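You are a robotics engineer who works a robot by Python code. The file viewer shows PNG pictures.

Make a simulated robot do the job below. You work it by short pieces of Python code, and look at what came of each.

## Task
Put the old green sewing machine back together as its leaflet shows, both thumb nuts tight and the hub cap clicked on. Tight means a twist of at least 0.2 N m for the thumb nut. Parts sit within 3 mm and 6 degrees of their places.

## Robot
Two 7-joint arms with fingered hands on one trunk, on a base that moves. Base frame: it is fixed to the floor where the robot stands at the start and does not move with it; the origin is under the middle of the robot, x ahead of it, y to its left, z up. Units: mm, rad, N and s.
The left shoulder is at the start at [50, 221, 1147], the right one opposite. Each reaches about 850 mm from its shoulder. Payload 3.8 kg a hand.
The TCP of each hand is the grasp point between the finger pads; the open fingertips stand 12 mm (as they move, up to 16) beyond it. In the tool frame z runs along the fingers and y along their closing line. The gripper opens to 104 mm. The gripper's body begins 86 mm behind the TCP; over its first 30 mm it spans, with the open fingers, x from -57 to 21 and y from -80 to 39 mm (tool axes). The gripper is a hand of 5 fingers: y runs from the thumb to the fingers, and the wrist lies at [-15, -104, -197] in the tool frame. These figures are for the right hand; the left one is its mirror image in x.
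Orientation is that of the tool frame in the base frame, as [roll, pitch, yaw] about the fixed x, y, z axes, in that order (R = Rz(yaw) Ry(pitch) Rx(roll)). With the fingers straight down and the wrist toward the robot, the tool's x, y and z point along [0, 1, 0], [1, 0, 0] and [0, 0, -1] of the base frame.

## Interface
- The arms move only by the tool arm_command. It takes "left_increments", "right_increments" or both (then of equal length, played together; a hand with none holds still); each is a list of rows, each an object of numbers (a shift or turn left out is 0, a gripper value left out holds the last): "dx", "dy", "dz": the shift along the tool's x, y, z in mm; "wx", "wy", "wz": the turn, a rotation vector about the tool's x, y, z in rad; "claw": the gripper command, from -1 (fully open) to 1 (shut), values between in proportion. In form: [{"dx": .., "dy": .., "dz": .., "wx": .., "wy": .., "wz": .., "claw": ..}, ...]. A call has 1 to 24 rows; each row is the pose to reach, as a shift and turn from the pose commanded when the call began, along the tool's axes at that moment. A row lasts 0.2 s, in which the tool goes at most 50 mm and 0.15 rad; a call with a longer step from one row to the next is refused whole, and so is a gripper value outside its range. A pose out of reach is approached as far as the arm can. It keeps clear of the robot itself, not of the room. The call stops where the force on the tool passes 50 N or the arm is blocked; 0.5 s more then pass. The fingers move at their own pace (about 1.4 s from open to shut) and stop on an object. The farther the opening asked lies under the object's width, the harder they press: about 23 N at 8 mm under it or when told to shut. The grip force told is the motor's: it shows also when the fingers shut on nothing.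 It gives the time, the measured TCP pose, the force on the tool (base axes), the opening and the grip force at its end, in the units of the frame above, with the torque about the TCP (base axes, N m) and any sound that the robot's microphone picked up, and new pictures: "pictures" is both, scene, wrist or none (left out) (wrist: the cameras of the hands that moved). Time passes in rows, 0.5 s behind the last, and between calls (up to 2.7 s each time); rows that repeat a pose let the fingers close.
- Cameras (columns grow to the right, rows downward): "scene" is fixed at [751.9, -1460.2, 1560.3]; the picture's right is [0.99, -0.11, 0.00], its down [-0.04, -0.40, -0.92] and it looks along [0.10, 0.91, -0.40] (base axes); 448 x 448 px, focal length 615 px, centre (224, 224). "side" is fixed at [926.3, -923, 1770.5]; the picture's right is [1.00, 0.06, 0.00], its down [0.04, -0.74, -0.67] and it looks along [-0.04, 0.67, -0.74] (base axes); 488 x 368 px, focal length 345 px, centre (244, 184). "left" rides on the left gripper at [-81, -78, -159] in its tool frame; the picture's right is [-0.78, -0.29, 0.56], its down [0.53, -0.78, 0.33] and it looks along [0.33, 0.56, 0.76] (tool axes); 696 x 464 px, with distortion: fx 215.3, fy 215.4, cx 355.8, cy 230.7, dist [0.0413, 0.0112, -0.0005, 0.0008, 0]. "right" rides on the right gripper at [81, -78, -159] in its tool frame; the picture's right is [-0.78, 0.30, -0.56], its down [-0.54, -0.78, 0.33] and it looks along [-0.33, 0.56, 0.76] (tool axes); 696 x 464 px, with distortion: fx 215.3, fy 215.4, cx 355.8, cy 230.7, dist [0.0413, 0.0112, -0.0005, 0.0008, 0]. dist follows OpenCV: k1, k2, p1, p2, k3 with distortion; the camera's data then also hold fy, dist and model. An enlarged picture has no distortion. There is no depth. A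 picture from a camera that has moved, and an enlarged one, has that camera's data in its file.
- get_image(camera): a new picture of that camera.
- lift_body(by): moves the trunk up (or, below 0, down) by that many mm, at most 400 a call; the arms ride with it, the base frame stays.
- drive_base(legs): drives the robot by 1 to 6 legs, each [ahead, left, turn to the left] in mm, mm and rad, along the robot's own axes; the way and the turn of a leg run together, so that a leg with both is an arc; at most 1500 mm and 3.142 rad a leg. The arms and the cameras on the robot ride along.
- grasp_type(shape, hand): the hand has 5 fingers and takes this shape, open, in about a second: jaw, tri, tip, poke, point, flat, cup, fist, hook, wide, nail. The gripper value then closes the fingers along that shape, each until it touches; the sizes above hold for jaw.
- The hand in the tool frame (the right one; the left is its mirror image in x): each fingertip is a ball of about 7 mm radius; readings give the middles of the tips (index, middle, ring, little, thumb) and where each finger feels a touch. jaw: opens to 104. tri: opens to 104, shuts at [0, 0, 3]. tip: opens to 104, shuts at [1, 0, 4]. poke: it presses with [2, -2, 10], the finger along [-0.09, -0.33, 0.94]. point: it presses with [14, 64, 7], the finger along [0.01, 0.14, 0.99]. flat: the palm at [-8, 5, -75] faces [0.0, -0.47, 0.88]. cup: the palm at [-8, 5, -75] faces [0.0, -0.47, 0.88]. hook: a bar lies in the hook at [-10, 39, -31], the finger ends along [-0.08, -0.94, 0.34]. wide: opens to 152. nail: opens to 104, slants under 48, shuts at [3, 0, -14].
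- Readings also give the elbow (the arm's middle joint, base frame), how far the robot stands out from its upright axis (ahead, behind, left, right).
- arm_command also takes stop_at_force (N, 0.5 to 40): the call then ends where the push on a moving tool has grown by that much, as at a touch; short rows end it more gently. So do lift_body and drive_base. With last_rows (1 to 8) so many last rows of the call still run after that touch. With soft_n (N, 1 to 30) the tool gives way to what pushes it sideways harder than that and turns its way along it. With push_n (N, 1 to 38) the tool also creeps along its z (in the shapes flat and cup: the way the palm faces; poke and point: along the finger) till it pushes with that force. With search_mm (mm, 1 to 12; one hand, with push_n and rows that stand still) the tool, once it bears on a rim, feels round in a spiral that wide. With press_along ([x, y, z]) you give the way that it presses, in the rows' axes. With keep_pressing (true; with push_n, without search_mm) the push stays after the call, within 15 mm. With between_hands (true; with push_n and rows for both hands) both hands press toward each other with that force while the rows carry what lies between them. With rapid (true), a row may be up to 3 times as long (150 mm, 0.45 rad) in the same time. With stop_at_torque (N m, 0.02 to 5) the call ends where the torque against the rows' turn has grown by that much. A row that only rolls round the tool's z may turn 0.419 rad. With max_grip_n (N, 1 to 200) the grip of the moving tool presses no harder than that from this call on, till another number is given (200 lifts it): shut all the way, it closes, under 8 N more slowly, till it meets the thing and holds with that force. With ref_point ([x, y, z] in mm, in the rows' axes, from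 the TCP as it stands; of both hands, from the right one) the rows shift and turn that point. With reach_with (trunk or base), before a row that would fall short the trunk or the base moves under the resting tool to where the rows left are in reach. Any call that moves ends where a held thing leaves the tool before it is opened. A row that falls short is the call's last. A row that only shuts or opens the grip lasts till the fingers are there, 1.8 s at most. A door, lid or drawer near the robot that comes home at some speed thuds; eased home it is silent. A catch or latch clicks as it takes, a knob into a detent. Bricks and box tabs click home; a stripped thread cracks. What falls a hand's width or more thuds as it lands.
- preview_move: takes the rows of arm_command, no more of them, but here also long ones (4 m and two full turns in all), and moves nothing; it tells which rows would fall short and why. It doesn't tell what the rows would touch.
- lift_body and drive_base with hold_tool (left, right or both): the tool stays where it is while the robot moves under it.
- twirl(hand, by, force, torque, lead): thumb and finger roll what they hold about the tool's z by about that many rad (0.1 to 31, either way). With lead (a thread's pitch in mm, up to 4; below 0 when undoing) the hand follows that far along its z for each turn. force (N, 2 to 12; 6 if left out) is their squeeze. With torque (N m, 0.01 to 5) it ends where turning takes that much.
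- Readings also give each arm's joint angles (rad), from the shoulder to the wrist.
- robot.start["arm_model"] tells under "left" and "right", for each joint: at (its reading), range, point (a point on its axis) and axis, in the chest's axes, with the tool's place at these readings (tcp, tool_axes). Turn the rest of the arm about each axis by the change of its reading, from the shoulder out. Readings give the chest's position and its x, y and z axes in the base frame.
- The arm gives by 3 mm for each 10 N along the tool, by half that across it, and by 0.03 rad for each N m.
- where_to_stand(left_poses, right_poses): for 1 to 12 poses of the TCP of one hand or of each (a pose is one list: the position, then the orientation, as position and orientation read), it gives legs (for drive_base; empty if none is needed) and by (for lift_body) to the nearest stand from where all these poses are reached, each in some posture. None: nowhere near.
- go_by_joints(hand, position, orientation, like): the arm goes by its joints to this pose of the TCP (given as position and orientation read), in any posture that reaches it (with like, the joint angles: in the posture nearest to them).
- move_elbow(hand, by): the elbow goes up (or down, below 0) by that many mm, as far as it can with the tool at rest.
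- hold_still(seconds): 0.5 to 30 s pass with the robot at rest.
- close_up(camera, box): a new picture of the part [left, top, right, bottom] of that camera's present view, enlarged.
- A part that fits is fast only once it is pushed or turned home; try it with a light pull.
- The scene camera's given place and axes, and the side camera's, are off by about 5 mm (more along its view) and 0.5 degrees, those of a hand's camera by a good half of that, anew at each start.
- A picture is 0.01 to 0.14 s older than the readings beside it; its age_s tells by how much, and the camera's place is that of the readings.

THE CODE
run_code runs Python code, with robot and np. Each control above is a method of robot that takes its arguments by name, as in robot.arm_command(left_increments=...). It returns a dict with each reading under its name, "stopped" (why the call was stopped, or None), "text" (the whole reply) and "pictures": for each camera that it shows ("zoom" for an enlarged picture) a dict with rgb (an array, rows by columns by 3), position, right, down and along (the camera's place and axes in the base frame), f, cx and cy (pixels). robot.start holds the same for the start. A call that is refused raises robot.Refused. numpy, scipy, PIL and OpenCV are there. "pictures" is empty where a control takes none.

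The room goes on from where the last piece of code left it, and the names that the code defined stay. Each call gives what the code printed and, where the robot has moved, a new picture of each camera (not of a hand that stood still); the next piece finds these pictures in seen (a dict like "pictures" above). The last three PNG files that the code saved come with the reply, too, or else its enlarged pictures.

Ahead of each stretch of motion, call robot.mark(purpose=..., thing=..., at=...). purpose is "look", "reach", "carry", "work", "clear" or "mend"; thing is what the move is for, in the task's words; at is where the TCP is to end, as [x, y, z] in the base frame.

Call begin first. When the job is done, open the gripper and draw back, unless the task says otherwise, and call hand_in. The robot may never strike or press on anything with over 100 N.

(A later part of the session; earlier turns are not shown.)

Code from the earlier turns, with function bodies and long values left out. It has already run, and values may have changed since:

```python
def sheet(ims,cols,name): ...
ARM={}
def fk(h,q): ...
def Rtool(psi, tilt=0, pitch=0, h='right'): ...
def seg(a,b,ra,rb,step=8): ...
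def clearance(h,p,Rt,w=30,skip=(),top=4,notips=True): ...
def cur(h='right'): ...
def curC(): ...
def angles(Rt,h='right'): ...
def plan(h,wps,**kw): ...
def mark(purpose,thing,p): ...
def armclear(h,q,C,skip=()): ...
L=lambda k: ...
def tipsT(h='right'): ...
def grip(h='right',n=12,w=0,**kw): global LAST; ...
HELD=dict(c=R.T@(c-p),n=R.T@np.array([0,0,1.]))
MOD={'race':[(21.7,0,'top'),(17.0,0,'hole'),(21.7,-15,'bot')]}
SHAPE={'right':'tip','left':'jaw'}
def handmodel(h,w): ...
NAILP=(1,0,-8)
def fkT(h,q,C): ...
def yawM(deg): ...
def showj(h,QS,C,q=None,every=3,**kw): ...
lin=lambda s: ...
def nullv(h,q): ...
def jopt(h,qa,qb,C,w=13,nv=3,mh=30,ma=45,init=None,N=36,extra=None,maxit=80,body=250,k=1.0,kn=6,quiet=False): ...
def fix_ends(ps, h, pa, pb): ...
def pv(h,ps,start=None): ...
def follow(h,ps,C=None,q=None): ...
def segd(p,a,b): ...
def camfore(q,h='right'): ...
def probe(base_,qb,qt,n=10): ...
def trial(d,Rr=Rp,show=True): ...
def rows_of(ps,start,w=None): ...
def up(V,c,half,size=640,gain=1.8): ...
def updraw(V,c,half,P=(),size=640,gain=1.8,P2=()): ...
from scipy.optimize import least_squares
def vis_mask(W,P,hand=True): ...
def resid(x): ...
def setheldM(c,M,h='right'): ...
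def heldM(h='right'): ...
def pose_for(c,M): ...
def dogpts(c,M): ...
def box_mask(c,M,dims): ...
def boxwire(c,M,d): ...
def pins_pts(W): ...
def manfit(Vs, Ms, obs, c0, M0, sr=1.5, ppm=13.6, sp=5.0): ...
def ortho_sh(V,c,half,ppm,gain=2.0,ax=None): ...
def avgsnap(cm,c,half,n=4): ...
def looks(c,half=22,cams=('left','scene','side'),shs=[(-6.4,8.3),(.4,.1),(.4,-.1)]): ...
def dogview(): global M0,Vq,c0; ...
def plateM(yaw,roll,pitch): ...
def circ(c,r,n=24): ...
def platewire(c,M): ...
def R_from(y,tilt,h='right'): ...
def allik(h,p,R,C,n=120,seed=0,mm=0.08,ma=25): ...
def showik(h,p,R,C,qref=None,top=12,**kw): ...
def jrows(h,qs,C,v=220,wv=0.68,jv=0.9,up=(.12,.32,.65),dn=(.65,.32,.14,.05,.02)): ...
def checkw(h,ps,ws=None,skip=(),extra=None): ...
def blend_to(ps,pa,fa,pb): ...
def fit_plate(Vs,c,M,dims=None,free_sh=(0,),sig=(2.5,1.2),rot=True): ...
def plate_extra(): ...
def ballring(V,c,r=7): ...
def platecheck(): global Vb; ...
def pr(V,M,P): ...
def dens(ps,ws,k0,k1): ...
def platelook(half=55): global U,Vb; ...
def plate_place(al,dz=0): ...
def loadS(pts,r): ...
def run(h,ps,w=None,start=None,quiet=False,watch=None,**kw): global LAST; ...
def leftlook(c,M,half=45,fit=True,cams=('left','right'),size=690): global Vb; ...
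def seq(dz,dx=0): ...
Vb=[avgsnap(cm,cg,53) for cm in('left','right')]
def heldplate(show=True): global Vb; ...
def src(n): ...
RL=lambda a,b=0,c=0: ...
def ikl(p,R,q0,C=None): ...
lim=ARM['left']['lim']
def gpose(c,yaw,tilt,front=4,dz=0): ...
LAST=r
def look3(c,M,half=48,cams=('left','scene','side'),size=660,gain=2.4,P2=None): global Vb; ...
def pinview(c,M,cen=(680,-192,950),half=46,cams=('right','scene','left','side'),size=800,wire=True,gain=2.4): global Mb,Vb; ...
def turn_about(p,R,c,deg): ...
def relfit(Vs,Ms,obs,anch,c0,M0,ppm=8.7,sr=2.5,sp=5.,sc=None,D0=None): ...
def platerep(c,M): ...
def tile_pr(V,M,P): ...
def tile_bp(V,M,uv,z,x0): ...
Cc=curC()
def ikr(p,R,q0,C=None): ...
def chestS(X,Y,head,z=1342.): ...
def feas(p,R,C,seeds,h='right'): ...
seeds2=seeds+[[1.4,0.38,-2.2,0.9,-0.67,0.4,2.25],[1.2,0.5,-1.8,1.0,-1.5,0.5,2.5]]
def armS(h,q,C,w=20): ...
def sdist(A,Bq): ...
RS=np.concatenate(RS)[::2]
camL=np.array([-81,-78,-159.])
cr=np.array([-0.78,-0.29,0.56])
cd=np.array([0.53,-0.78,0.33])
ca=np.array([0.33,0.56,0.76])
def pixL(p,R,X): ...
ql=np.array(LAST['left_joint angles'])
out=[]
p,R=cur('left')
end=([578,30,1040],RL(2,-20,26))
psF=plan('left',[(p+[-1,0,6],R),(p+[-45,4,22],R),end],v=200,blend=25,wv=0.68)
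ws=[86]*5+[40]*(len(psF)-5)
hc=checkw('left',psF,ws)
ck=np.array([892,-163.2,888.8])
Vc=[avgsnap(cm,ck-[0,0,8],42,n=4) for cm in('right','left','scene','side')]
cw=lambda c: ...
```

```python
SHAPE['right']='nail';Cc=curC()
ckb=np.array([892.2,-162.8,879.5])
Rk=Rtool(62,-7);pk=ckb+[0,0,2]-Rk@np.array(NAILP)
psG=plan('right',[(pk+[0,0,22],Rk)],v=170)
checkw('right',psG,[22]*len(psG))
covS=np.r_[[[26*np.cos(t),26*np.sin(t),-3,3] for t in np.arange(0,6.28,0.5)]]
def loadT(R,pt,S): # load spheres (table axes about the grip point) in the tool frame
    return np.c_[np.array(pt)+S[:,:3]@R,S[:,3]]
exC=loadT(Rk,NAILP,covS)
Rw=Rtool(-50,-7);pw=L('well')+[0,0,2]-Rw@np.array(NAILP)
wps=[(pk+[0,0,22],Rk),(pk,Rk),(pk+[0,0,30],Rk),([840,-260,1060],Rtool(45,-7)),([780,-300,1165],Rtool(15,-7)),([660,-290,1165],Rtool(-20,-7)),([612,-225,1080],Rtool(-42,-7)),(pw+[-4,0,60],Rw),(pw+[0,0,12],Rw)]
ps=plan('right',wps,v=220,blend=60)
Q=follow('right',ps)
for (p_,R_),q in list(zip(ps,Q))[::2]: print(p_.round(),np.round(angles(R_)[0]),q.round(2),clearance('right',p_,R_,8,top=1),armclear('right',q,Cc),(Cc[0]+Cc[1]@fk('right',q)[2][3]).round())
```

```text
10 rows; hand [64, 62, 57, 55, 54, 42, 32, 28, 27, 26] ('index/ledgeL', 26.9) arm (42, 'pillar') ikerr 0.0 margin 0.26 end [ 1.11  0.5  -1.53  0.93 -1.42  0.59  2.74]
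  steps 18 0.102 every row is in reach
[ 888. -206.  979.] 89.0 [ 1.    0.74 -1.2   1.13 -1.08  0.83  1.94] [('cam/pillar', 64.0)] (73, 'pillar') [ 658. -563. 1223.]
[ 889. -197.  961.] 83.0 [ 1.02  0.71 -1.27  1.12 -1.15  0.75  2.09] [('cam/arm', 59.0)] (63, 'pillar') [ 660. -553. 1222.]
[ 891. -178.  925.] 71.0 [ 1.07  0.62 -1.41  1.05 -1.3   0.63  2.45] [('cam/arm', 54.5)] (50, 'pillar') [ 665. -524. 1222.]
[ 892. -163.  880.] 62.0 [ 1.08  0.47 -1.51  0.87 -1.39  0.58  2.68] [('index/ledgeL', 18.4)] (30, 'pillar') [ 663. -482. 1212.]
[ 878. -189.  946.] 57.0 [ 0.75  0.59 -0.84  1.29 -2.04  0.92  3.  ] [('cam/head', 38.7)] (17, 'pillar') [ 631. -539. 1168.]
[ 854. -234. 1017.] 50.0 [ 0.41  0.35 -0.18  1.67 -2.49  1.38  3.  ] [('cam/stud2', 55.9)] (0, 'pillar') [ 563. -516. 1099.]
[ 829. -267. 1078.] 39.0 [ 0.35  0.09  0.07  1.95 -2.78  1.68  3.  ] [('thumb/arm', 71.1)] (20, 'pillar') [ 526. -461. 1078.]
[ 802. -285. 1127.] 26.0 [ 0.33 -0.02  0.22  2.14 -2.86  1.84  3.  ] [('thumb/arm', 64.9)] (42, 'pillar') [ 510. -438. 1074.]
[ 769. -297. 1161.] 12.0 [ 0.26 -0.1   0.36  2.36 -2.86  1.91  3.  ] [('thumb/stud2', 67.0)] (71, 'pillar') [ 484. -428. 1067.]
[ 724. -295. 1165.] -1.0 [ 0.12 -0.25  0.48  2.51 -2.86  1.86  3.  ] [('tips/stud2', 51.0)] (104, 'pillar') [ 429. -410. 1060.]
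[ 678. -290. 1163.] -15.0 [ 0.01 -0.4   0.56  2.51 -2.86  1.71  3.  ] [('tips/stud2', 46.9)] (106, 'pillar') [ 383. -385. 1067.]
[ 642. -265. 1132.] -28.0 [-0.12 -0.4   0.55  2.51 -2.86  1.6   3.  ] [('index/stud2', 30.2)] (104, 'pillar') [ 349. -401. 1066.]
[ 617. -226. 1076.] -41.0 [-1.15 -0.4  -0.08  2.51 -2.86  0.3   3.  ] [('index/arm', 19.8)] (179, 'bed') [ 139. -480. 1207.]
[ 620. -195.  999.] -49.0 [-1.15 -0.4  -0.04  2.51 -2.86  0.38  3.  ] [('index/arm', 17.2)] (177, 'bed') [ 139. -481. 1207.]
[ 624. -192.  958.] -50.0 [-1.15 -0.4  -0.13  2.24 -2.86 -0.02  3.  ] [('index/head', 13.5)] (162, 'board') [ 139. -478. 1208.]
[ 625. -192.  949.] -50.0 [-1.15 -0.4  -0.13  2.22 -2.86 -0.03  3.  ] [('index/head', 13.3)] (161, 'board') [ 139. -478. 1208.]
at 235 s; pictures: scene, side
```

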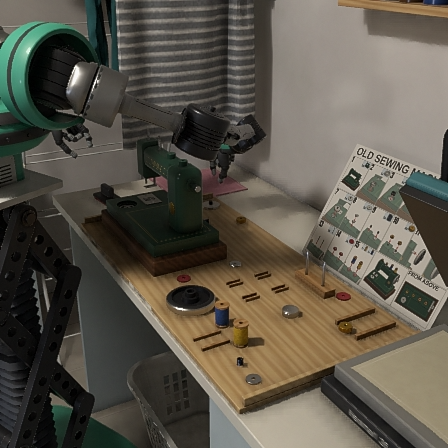

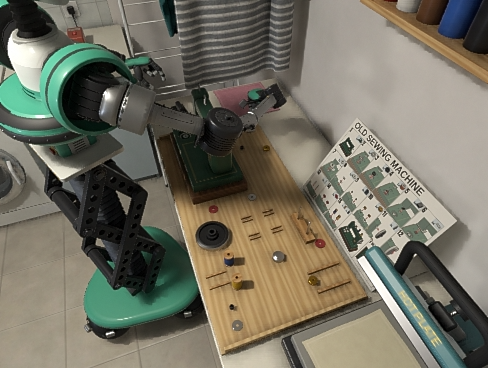

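```python
def trace(h,ps,ev=2,w=8,q0=None,C=None,skip=()):
    C=curC() if C is None else C;Q=follow(h,ps,C,q0);lim=ARM[h]['lim']
    for i,((p_,R_),q) in enumerate(zip(ps,Q)):
        if i%ev==0 or i==len(ps)-1: print(p_.round(),np.round(angles(R_,h)[0]),q.round(2),'m',np.minimum(q-lim[:,0],lim[:,1]-q).min().round(2),clearance(h,p_,R_,w,skip,top=1),armclear(h,q,C),(C[0]+C[1]@fk(h,q)[2][3]).round(),'' if np.linalg.norm(fkT(h,q,C)[0]-p_)<1 else 'SHORT')
    return Q
for tl,pp,pw_ in((14,90,108),(12,90,112),(17,90,105)):
    Rw=Rtool(pw_,tl);pw=L('well')+[0,0,2]-Rw@np.array(NAILP)
    print(tl,pw_,clearance('right',pw,Rw,20,top=4,skip=('bed','plate')),clearance('right',pw+[-3,0,30],Rw,20,top=2),clearance('right',pw+[-8,0,80],Rw,8,top=2))
tl=15;Rk=Rtool(88,tl);pk=ckb+[0,0,2]-Rk@np.array(NAILP);Rw=Rtool(108,tl);pw=L('well')+[0,0,2]-Rw@np.array(NAILP)
wps=[(pk+[0,0,22],Rk),(pk,Rk),(pk+[0,0,30],Rk),([850,-215,1080],Rtool(95,tl)),([790,-220,1172],Rtool(100,tl)),([640,-200,1172],Rtool(112,tl)),([610,-192,1090],Rtool(112,tl)),(pw+[-6,0,50],Rw),(pw+[0,0,12],Rw)]
ps=plan('right',wps,v=220,blend=60);Q=trace('right',ps)
```

```text
14 108 [('wrist/arm', 2.7), ('flange/arm', 7.3), ('wrist/boss1', 10.6), ('palm/head', 12.8)] [('little/head', 12.9), ('palm/head', 15.8)] [('little/head', 17.9), ('little/arm', 23.6)]
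12 112 [('wrist/arm', -6.8), ('flange/arm', -3.5), ('wrist/boss1', 0.4), ('palm/head', 6.8)] [('flange/arm', 9.8), ('palm/head', 9.8)] [('little/head', 16.6), ('palm/head', 22.6)]
17 105 [('wrist/arm', 14.4), ('little/head', 15.3), ('palm/head', 19.3), ('flange/arm', 19.6)] [('little/head', 14.6), ('little/face', 21.4)] [('little/head', 19.6), ('little/arm', 25.1)]
[ 888. -206.  978.] 90.0 [ 1.    0.74 -1.21  1.13 -1.09  0.83  1.93] m 1.07 [('cam/pillar', 63.2)] (72, 'pillar') [ 658. -562. 1223.] 
[ 891. -192.  952.] 90.0 [ 1.02  0.7  -1.29  1.14 -1.22  0.72  2.01] m 0.99 [('cam/arm', 51.3)] (58, 'pillar') [ 660. -549. 1221.] 
[ 895. -165.  899.] 88.0 [ 1.09  0.56 -1.51  1.07 -1.55  0.54  2.3 ] m 0.71 [('cam/arm', 31.4)] (36, 'pillar') [ 666. -507. 1219.] 
[ 888. -171.  930.] 89.0 [ 1.15  0.64 -1.54  1.22 -1.62  0.57  2.41] m 0.59 [('cam/arm', 22.7)] (57, 'pillar') [ 672. -527. 1238.] 
[ 868. -194. 1010.] 92.0 [ 1.26  0.83 -1.53  1.51 -1.62  0.69  2.49] m 0.51 [('cam/stud2', 32.8)] (109, 'pillar') [ 672. -577. 1276.] 
[ 841. -213. 1088.] 96.0 [ 1.37  0.97 -1.48  1.72 -1.56  0.83  2.51] m 0.49 [('index/towel', 79.9)] (161, 'boss2') [ 663. -612. 1306.] 
[ 794. -218. 1154.] 100.0 [ 1.47  1.05 -1.42  1.91 -1.51  0.95  2.57] m 0.43 [('index/head', 80.5)] (186, 'shelf') [ 655. -633. 1328.] 
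[ 718. -210. 1172.] 106.0 [ 1.5   1.09 -1.41  2.13 -1.52  0.98  2.67] m 0.33 [('tips/stud1', 44.1)] (206, 'stud2') [ 649. -643. 1334.] 
[ 643. -200. 1158.] 111.0 [ 1.49  1.08 -1.44  2.32 -1.62  0.95  2.8 ] m 0.19 [('tips/stud1', 57.6)] (195, 'stud2') [ 651. -639. 1331.] 
[ 614. -193. 1084.] 111.0 [ 1.36  1.03 -1.57  2.36 -1.92  0.84  2.93] m 0.08 [('little/head', 37.1)] (134, 'stud2') [ 654. -630. 1303.] 
[ 620. -191. 1000.] 108.0 [ 1.16  0.98 -1.65  2.25 -2.2   0.72  3.  ] m 0.0 [('little/head', 18.2)] (70, 'stud2') [ 649. -622. 1265.] 
[ 626. -191.  958.] 108.0 [ 1.08  0.95 -1.67  2.16 -2.28  0.65  3.  ] m 0.01 [('little/head', 12.2)] (42, 'arm') [ 646. -616. 1247.] 
[ 627. -191.  950.] 108.0 [ 1.07  0.94 -1.68  2.14 -2.29  0.63  2.99] m 0.01 [('little/head', 10.9)] (35, 'arm') [ 646. -615. 1244.] 
[ 628. -191.  949.] 108.0 [ 1.07  0.94 -1.68  2.13 -2.29  0.63  2.99] m 0.01 [('little/head', 10.8)] (35, 'arm') [ 646. -615. 1244.]
at 235 s; pictures: none, as the robot has not moved
```

```python
for tl,pw_ in((16,104),(16,110),(18,108),(20,112),(13,100)):
    Rw=Rtool(pw_,tl);pw=L('well')+[0,0,2]-Rw@np.array(NAILP)
    print(tl,pw_,clearance('right',pw,Rw,20,top=3,skip=('bed','plate')),clearance('right',pw+[0,0,12],Rw,20,top=1,skip=('bed','plate')))
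    for s in([0.3,0.8,-0.9,2.15,-2.6,1.0,2.9],[0.62,0.89,-1.24,2.12,-2.37,0.8,2.84],[0.85,0.95,-1.45,2.12,-2.3,0.7,2.9],[1.1,0.94,-1.7,2.13,-2.29,0.63,2.99]):
        q,ok=ikr(pw,Rw,s);print('    ',ok,q.round(2),armclear('right',q,Cc),(Cc[0]+Cc[1]@fk('right',q)[2][3]).round())
tl=16;Rk=Rtool(90,tl);pk=ckb+[0,0,2]-Rk@np.array(NAILP);Rw=Rtool(107,tl);pw=L('well')+[0,0,2]-Rw@np.array(NAILP)
wps=[(pk+[0,0,22],Rk),(pk,Rk),(pk+[0,0,30],Rk),([860,-215,1080],Rtool(95,tl)),([790,-220,1172],Rtool(100,tl)),([640,-200,1172],Rtool(114,tl)),([610,-192,1090],Rtool(116,tl)),(pw+[-6,0,50],Rtool(110,tl)),(pw+[0,0,12],Rw),(pw,Rw)]
ps=plan('right',wps,v=330,wv=1,blend=60);print(len(ps));print(pv('right',ps[:24]));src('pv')
```

```text
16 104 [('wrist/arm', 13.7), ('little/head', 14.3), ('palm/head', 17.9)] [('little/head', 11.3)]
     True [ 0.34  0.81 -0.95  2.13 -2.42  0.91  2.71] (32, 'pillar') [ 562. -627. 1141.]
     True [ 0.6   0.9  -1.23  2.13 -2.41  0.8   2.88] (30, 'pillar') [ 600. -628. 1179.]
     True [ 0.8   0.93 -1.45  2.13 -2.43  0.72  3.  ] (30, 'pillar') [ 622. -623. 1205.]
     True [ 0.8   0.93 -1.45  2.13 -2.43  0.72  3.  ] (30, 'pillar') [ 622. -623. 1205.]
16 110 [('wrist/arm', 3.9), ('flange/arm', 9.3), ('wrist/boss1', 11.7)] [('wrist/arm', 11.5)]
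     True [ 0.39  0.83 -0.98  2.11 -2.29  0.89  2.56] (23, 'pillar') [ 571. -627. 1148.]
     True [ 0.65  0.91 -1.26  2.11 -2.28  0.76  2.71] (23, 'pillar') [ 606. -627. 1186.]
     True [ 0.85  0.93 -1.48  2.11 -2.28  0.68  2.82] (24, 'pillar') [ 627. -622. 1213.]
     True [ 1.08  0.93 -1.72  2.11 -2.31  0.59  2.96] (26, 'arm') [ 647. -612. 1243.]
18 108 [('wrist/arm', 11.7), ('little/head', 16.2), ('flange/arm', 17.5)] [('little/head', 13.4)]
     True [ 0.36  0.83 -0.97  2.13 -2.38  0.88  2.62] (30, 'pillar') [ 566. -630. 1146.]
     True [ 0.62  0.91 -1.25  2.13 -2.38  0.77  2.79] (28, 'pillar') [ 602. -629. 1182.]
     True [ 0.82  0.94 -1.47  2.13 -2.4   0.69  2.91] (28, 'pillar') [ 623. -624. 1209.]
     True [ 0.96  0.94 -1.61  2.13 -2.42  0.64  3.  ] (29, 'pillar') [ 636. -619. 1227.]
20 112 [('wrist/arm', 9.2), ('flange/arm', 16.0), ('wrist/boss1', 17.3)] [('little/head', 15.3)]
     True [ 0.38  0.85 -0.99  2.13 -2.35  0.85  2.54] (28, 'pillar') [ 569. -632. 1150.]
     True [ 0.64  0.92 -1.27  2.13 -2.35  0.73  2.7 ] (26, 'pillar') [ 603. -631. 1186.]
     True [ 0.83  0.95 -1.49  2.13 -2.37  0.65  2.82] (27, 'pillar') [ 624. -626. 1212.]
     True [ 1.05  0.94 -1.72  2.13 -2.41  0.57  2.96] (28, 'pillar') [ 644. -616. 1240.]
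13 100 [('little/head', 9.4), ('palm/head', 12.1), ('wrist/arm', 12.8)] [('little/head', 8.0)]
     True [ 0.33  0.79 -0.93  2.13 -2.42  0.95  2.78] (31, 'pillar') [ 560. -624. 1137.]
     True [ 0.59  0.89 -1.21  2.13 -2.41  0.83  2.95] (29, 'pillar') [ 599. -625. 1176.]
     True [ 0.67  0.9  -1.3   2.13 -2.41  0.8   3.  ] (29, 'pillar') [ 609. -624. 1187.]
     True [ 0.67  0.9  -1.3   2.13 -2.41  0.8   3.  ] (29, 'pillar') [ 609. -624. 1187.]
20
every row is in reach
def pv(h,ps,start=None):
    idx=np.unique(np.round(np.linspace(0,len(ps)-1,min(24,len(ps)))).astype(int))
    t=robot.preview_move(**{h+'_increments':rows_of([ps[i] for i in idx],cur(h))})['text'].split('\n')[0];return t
at 235 s; pictures: scene, side
```

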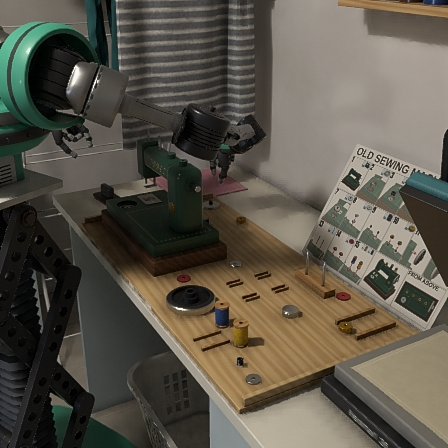

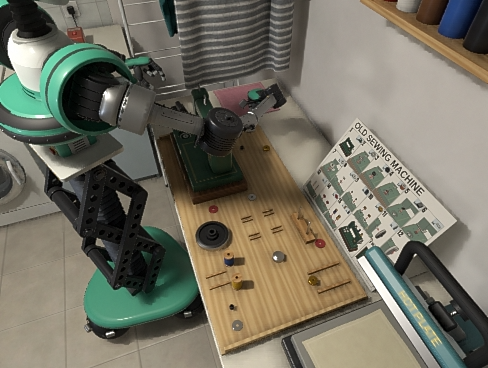

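```python
tl=18;Rk=Rtool(88,tl);pk=ckb+[0,0,2]-Rk@np.array(NAILP)
print(clearance('right',pk,Rk,23,top=4,skip=('board',)),clearance('right',cur('right')[0],cur('right')[1],104,top=2))
mark('reach','round cover',pk+[0,0,18])
r=robot.grasp_type(shape='nail',hand='right');LAST=r;SHAPE['right']='nail'
psG=plan('right',[(pk+[0,-3,45],Rk),(pk+[0,0,18],Rk)],v=110,blend=20)
hc=checkw('right',psG,[23]*len(psG))
if min(c[1] for c in hc)>10:
    r=run('right',psG,w=23)
def lookR(c,P,half=36,cams=('right','left','scene'),size=660,gain=2.4,tips=True,n=4):
    global Vb,Mb
    Vb=[avgsnap(cm,c,half+8,n=n) for cm in cams]
    out=[updraw(V,c,half,P=P,P2=np.concatenate([ballring(V,t)[::2] for t in tipsT('right')]) if tips else (),size=size,gain=gain) for V in Vb]
    Mb=[o[1] for o in out];sheet([o[0] for o in out],len(cams) if len(cams)<4 else 2,'a.png')
cwire=lambda c,M=np.eye(3):c+np.concatenate([circ((0,0,8.6),5.6,14)[0],circ((0,0,0),26,40)[0],circ((0,0,-6.6),26,40)[0]])@M
lookR(ckb+[0,0,10],cwire(ckb))
```

```text
[('index/ledgeL', 5.7), ('tips/ledgeL', 5.7), ('middle/ledgeL', 21.9), ('cam/head', 25.4)] [('cam/pillar', 63.7), ('cam/arm', 66.1)]
9 rows; hand [62, 53, 41, 30, 22, 25, 23, 20, 20] ('index/ledgeL', 20.2) arm (30, 'pillar') ikerr 0.1 margin 0.56 end [ 1.09  0.56 -1.55  1.1  -1.67  0.47  2.4 ]
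  steps 20 0.112 every row is in reach
t=238.4 stop=None right p=[ 897.25 -161.93  892.97] ang=(87.9, 18.07, 0.29) F=[ 0.1  0.3 -0.1] M=[-0.02 -0.    0.  ] open=24.7 grip=0.0 elbow=[ 668. -513. 1216.] q=[1.082, 0.559, -1.538, 1.103, -1.682, 0.48, 2.407]
   tips [4.0, 17.4, -13.3] [2.5, -20.4, -16.7] {"right joints allow a turn about the tool's z of": [0.0, -0.698]}
   lag [-0.7 -0.5  0.9]
at 238 s; pictures: scene, right, side, a.png
```

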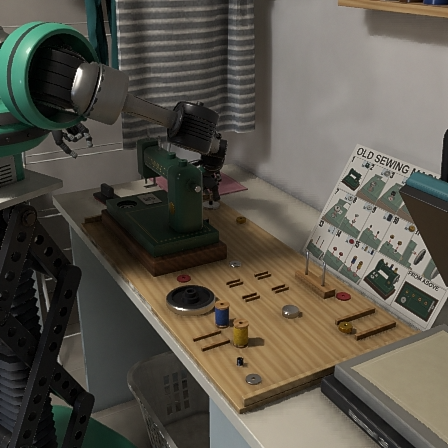

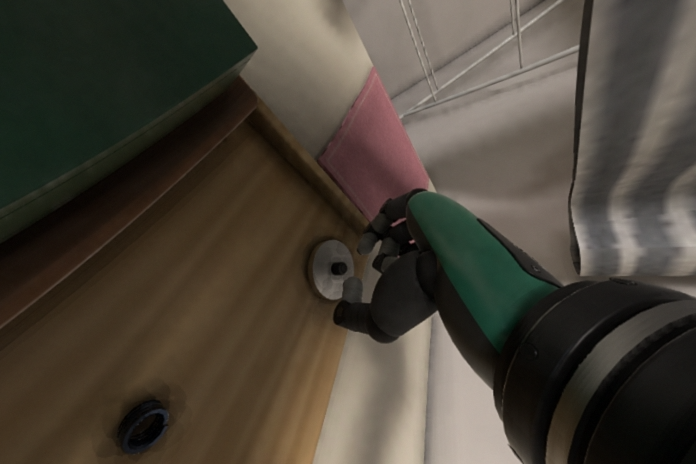

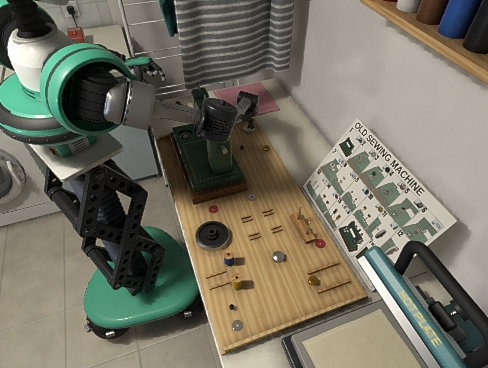

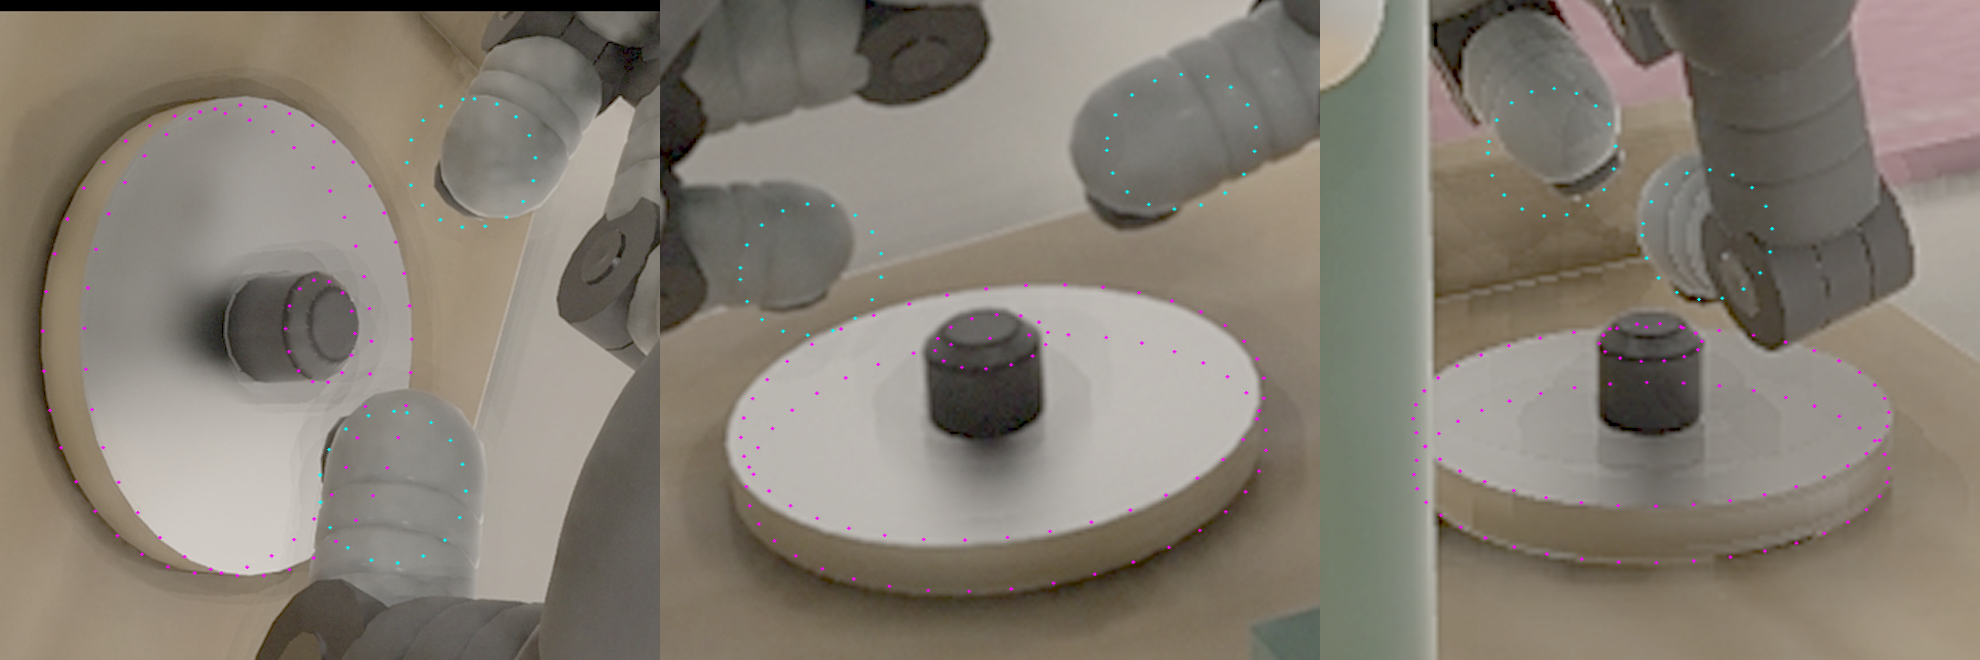

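```python
def reltri(Vs,Ms,pts,A,auv,x0):
    # point from picked pixels, each view shifted so that the known point A falls on auv
    sh=[np.array(u,float)-tile_pr(V,M,np.array(A,float)) for V,M,u in zip(Vs,Ms,auv)]
    f=lambda x:np.concatenate([tile_pr(V,M,x)+s-u for V,M,s,u in zip(Vs,Ms,sh,pts) if u is not None])
    s=least_squares(f,np.array(x0,float));return s.x,s.fun.round(0)
A=ckb+[0,0,10.2];auv=[(331,323),(323,328),(330,325)]
ti,e1=reltri(Vb,Mb,[(503,157),(132,243),(237,125)],A,auv,A);tt,e2=reltri(Vb,Mb,[(402,468),(479,145),(381,222)],A,auv,A)
p,R=cur('right');print(ti-ckb,e1,tt-ckb,e2);print('mid',(ti+tt)/2-ckb,'tool',R.T@(ti-p),R.T@(tt-p))
```

```text
[-0.89564257 19.03084379 27.6920194 ] [-5. -1. -0. -0.  3. -3.] [ -1.98261659 -16.82284544  28.19437685] [ 2. -8.  5.  0.  5.  2.]
mid [-1.43912958  1.10399917 27.94319812] tool [  1.90291159  17.99833702 -15.48783554] [  1.47184113 -17.86804661 -16.0688779 ]
at 238 s; pictures: none, as the robot has not moved
```

```python
p,R=cur('right');pt=p+[0.7,-1.1,-19.6]
ps=[(p+(pt-p)*np.array([min(1,f*2),min(1,f*2),f]),R) for f in(0.2,0.45,0.7,0.85,0.94,1.0)]
mark('reach','round cover',pt)
r=run('right',ps,stop_at_force=2.5)
r=grip('right',n=10)
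lookR(ckb+[0,0,6],cwire(ckb))
```

```text
t=239.9 stop=None right p=[ 896.28 -163.33  873.58] ang=(87.82, 17.98, 0.3) F=[ 0.2 -0.7  0.3] M=[-0.03 -0.01  0.01] open=22.4 grip=0.1 elbow=[ 662. -499. 1211.] q=[1.045, 0.524, -1.522, 1.031, -1.641, 0.457, 2.327]
   tips [2.4, 19.1, -13.7] [1.5, -18.4, -16.0] {'right_touch': [[6.5, 14.1, -6.7], None, None, None, None], "right joints allow a turn about the tool's z of": [0.0, -0.698]}
   lag [ 0.3 -0.3 -0.1]
t=241.0 stop=None right p=[ 896.34 -163.85  873.18] ang=(87.8, 17.97, 0.24) F=[-0.3  0.   1.4] M=[0.04 0.02 0.01] open=8.6 grip=5.6 elbow=[ 662. -499. 1211.] q=[1.045, 0.524, -1.522, 1.031, -1.641, 0.457, 2.327]
   tips [3.5, 8.8, -14.3] [2.9, -14.3, -16.0] {'right_mean force': [-0.2, -0.08, 0.74], 'right_touch': [[3.6, 4.5, -11.8], None, None, None, [2.0, -7.9, -15.0]], "right joints allow a turn about the tool's z of": [0.0, -0.698]}
   lag [0.2 0.3 0.6]
at 241 s; pictures: scene, right, side, a.png
```

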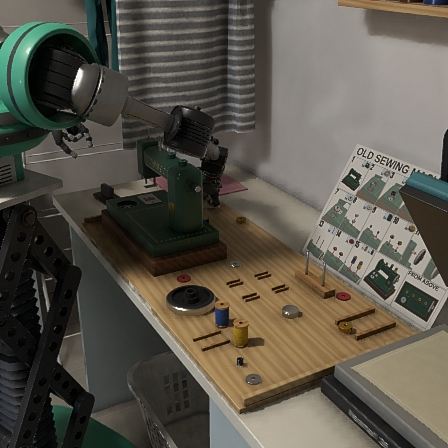

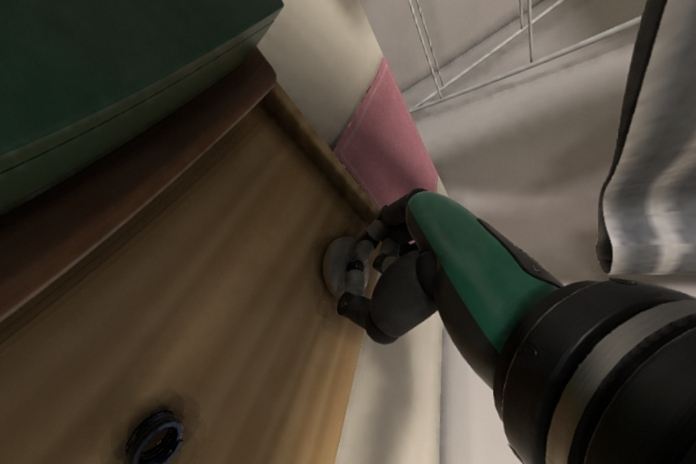

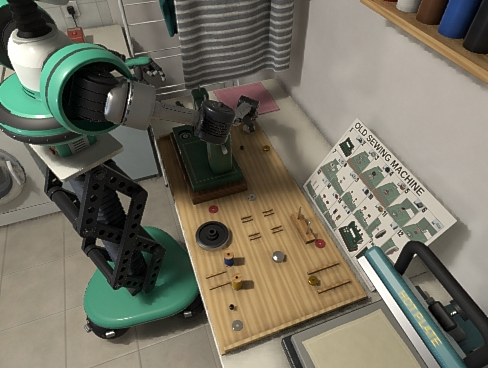

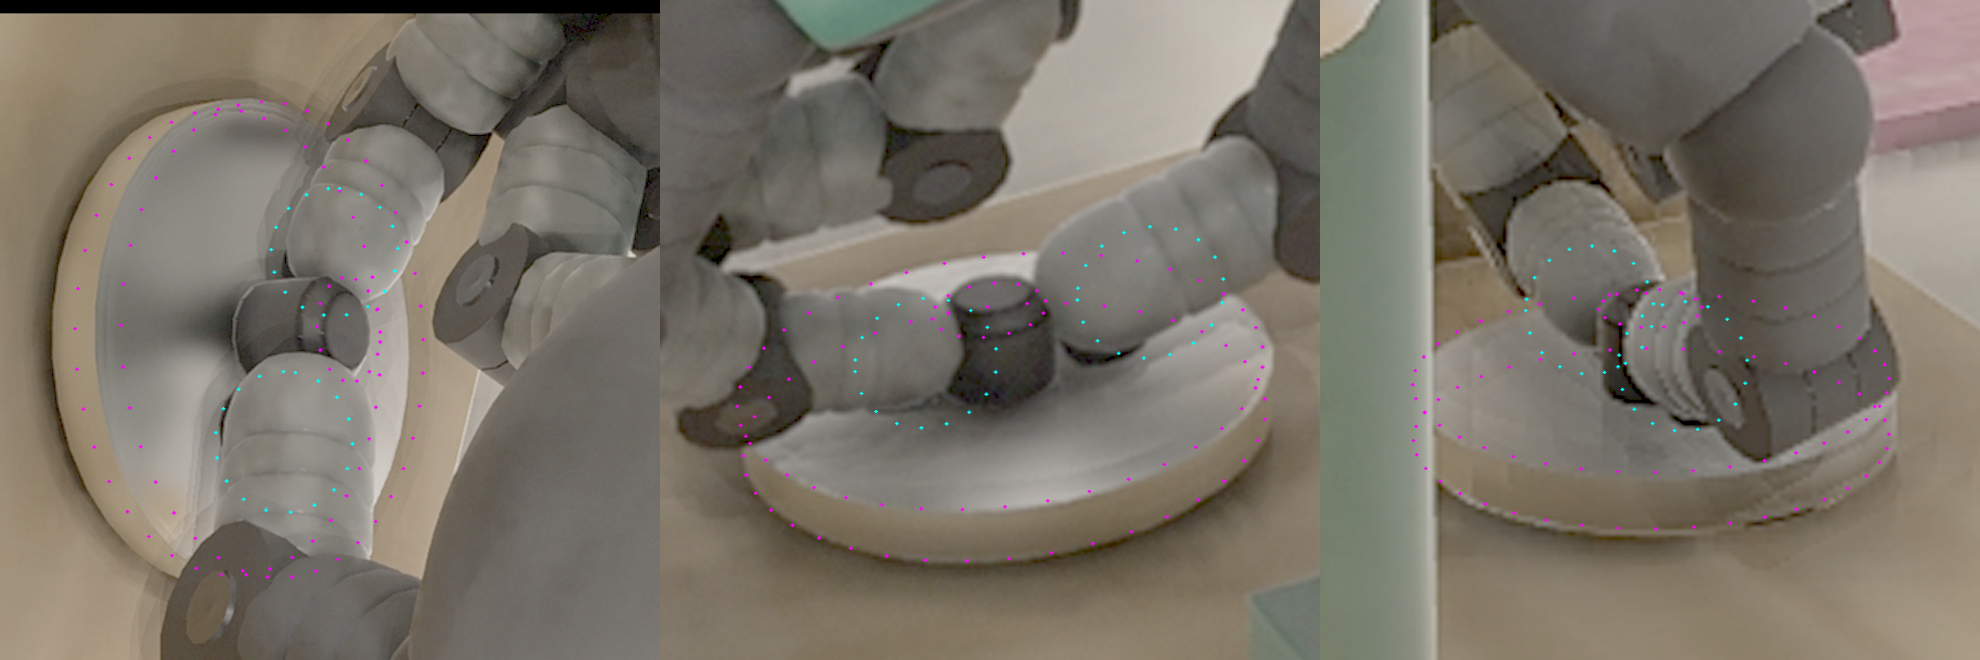

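```python
p,R=cur('right')
ps=[(p+[0,0,z],R) for z in(0,2,6,10,12,12)]
mark('carry','round cover',p+[0,0,12])
r=run('right',ps)
lookR(ckb+[0,0,16],cwire(ckb+[0.3,-0.5,12]))
```

```text
t=242.3 stop=None right p=[ 897.07 -164.23  884.73] ang=(87.85, 18.16, 0.2) F=[ 0.2 -0.1  0. ] M=[0.01 0.02 0.  ] open=7.0 grip=5.0 elbow=[ 665. -507. 1211.] q=[1.065, 0.546, -1.529, 1.075, -1.667, 0.469, 2.37]
   tips [3.5, 8.8, -14.3] [2.5, -13.3, -15.0] {'right_touch': [[2.8, 4.2, -13.7], None, None, None, [2.9, -8.0, -14.6]], "right joints allow a turn about the tool's z of": [0.0, -0.698]}
   lag [-0.2  0.3  1.2]
at 242 s; pictures: scene, right, side, a.png
```

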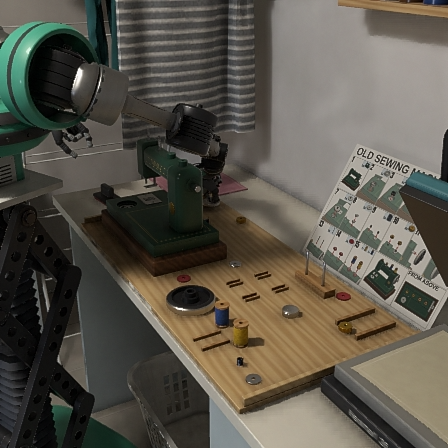

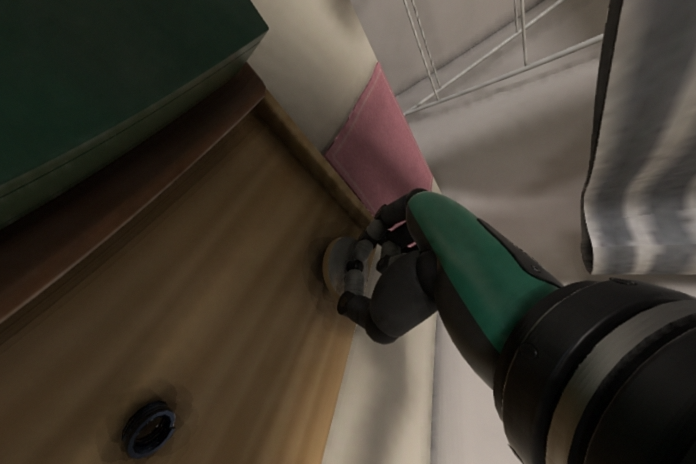

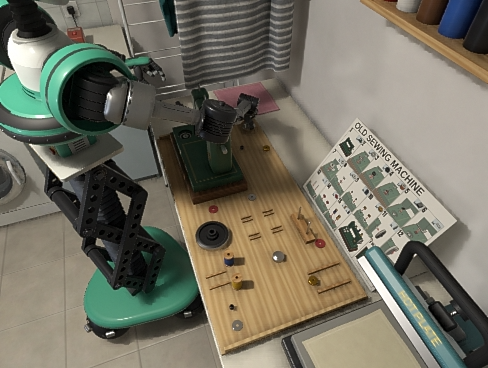

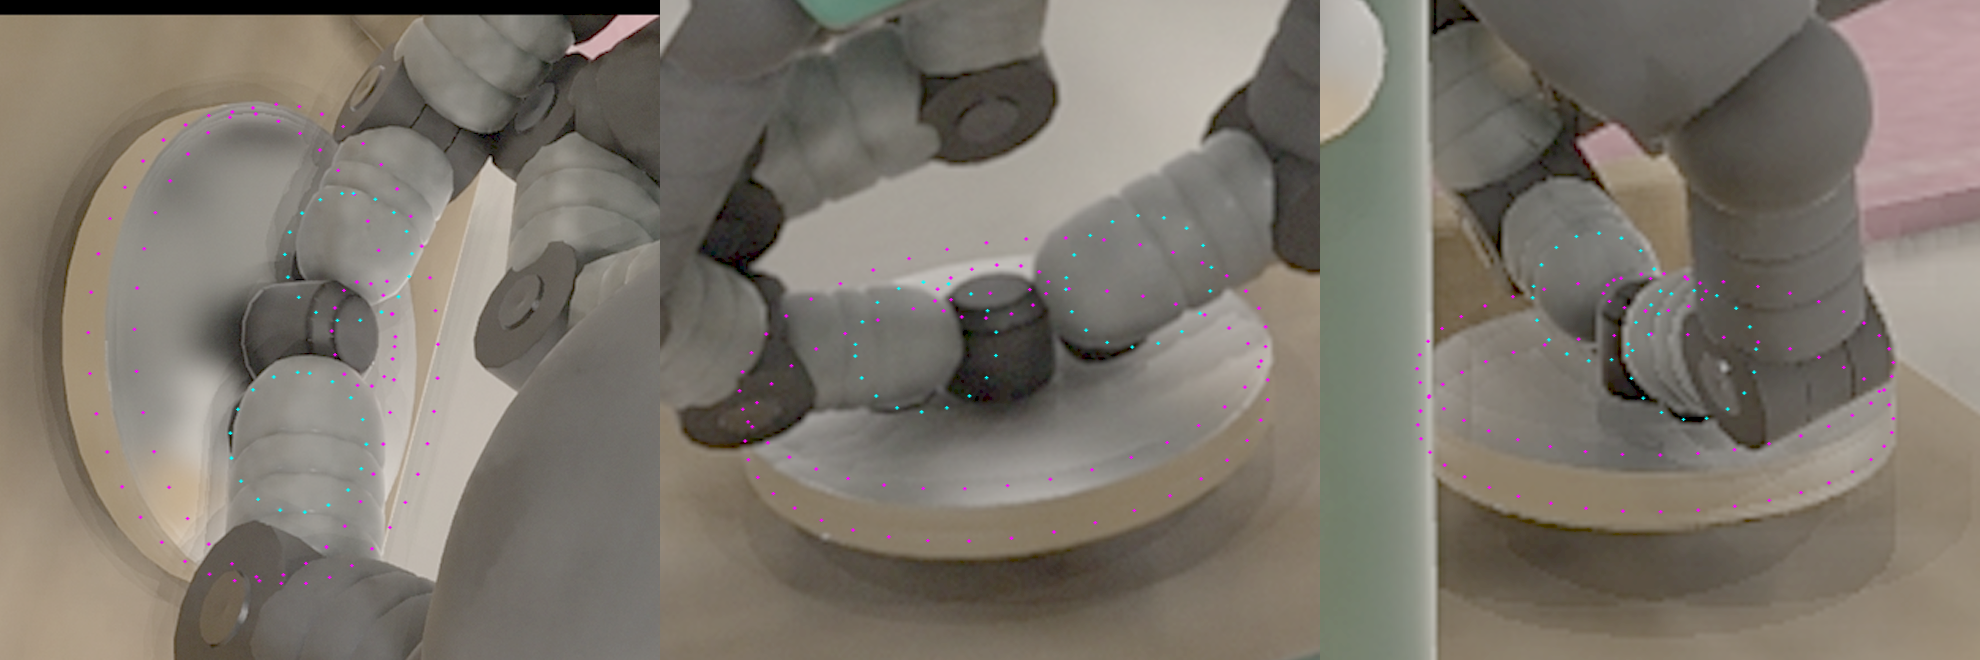

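```python
p,R=cur('right');cnow=ckb+[0.3,-0.5,10.3]
print('cover in tool',R.T@(cnow+[0,0,1.7]-p))
HELD['c']=R.T@(cnow+[-0.5,0,0.5]-p);HELD['M']=np.eye(3)@R
exC=np.c_[HELD['c']+covS[:,:3]@R,covS[:,3]]
tl=18.1
def tcpfor(c,Rr): return np.array(c,float)-Rr@HELD['c']
Rw=Rtool(107,tl)
wps=[(p+[3,-5,50],R),([880,-212,1075],Rtool(94,tl)),([800,-225,1172],Rtool(100,tl)),([640,-212,1172],Rtool(114,tl)),([608,-194,1090],Rtool(115,tl)),(tcpfor(L('well')+[-7,0,60],Rw),Rtool(110,tl)),(tcpfor(L('well')+[-1,0,22],Rw),Rw)]
psH=plan('right',wps,v=200,blend=60)
hc=checkw('right',psH,None,extra=exC);print(hc)
Q=follow('right',psH);SL=armS('left',np.array(LAST['left_joint angles']),Cc,40)
print(min(sdist(armS('right',q,Cc,8),SL) for q in Q[::2]))
```

```text
cover in tool [ 2.26593601  0.78012687 -7.85988464]
23 rows; hand [16, 26, 24, 22, 35, 53, 74, 84, 74, 65, 47, 35, 34, 37, 36, 32, 30, 22, 16, 14, 13, 12, 12] ('little/head', 12.5) arm (26, 'pillar') ikerr 0.0 margin 0.0 end [ 0.94  0.96 -1.55  2.18 -2.39  0.7   3.  ]
  steps 40 0.06 every row is in reach
[('load/board', 16.6), ('cam/arm', 26.5), ('cam/arm', 24.5), ('cam/arm', 22.6), ('cam/arm', 35.3), ('cam/stud2', 53.3), ('cam/stud2', 74.1), ('index/towel', 84.1), ('load/head', 74.2), ('load/head', 65.4), ('load/stud1', 47.8), ('load/stud1', 35.0), ('load/stud1', 34.4), ('load/stud1', 37.0), ('load/head', 36.3), ('load/head', 32.3), ('little/head', 30.8), ('little/head', 22.6), ('little/head', 16.2), ('little/head', 14.0), ('little/head', 13.0), ('little/head', 12.6), ('little/head', 12.5)]
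164.6080693253029
at 242 s; pictures: scene, side
```

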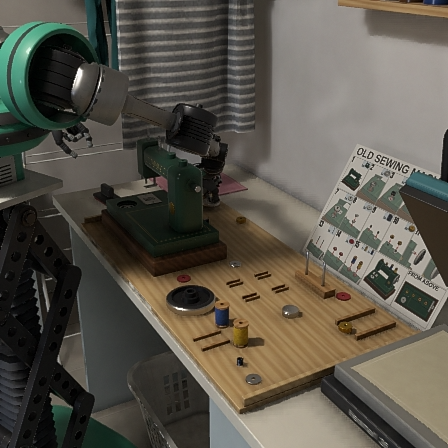

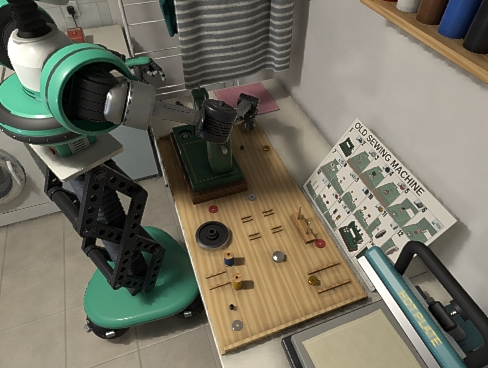

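```python
mark('carry','round cover',psH[-1][0])
r=run('right',psH)
cg,Mg=heldM('right');print(cg,Mg[2])
wl=L('well');wc=circ(wl,26.8,48)[0]
lookR(wl+[0,0,12],np.r_[cwire(cg,Mg),wc],half=42,cams=('right','left','scene','side'),size=800,tips=False)
```

```text
t=247.2 stop=None right p=[ 628.88 -189.26  960.02] ang=(107.03, 17.97, -0.31) F=[ 0.9 -0.5 -0.6] M=[-0.01 -0.02 -0.02] open=5.1 grip=4.6 elbow=[ 624. -629. 1211.] q=[0.803, 0.942, -1.396, 2.18, -2.375, 0.764, 2.918]
   tips [4.5, 9.4, -12.4] [2.5, -13.3, -15.0] {'right_touch': [[3.2, 3.5, -13.4], None, None, None, [2.3, -7.5, -13.8]], "right joints allow a turn about the tool's z of": [0.349, -4.887]}
   lag [ 0.  -1.3  0.9]
[ 623.79331451 -189.99906225  965.59893255] [5.08887354e-04 9.54454254e-03 9.99954320e-01]
at 247 s; pictures: scene, right, side, a.png
```

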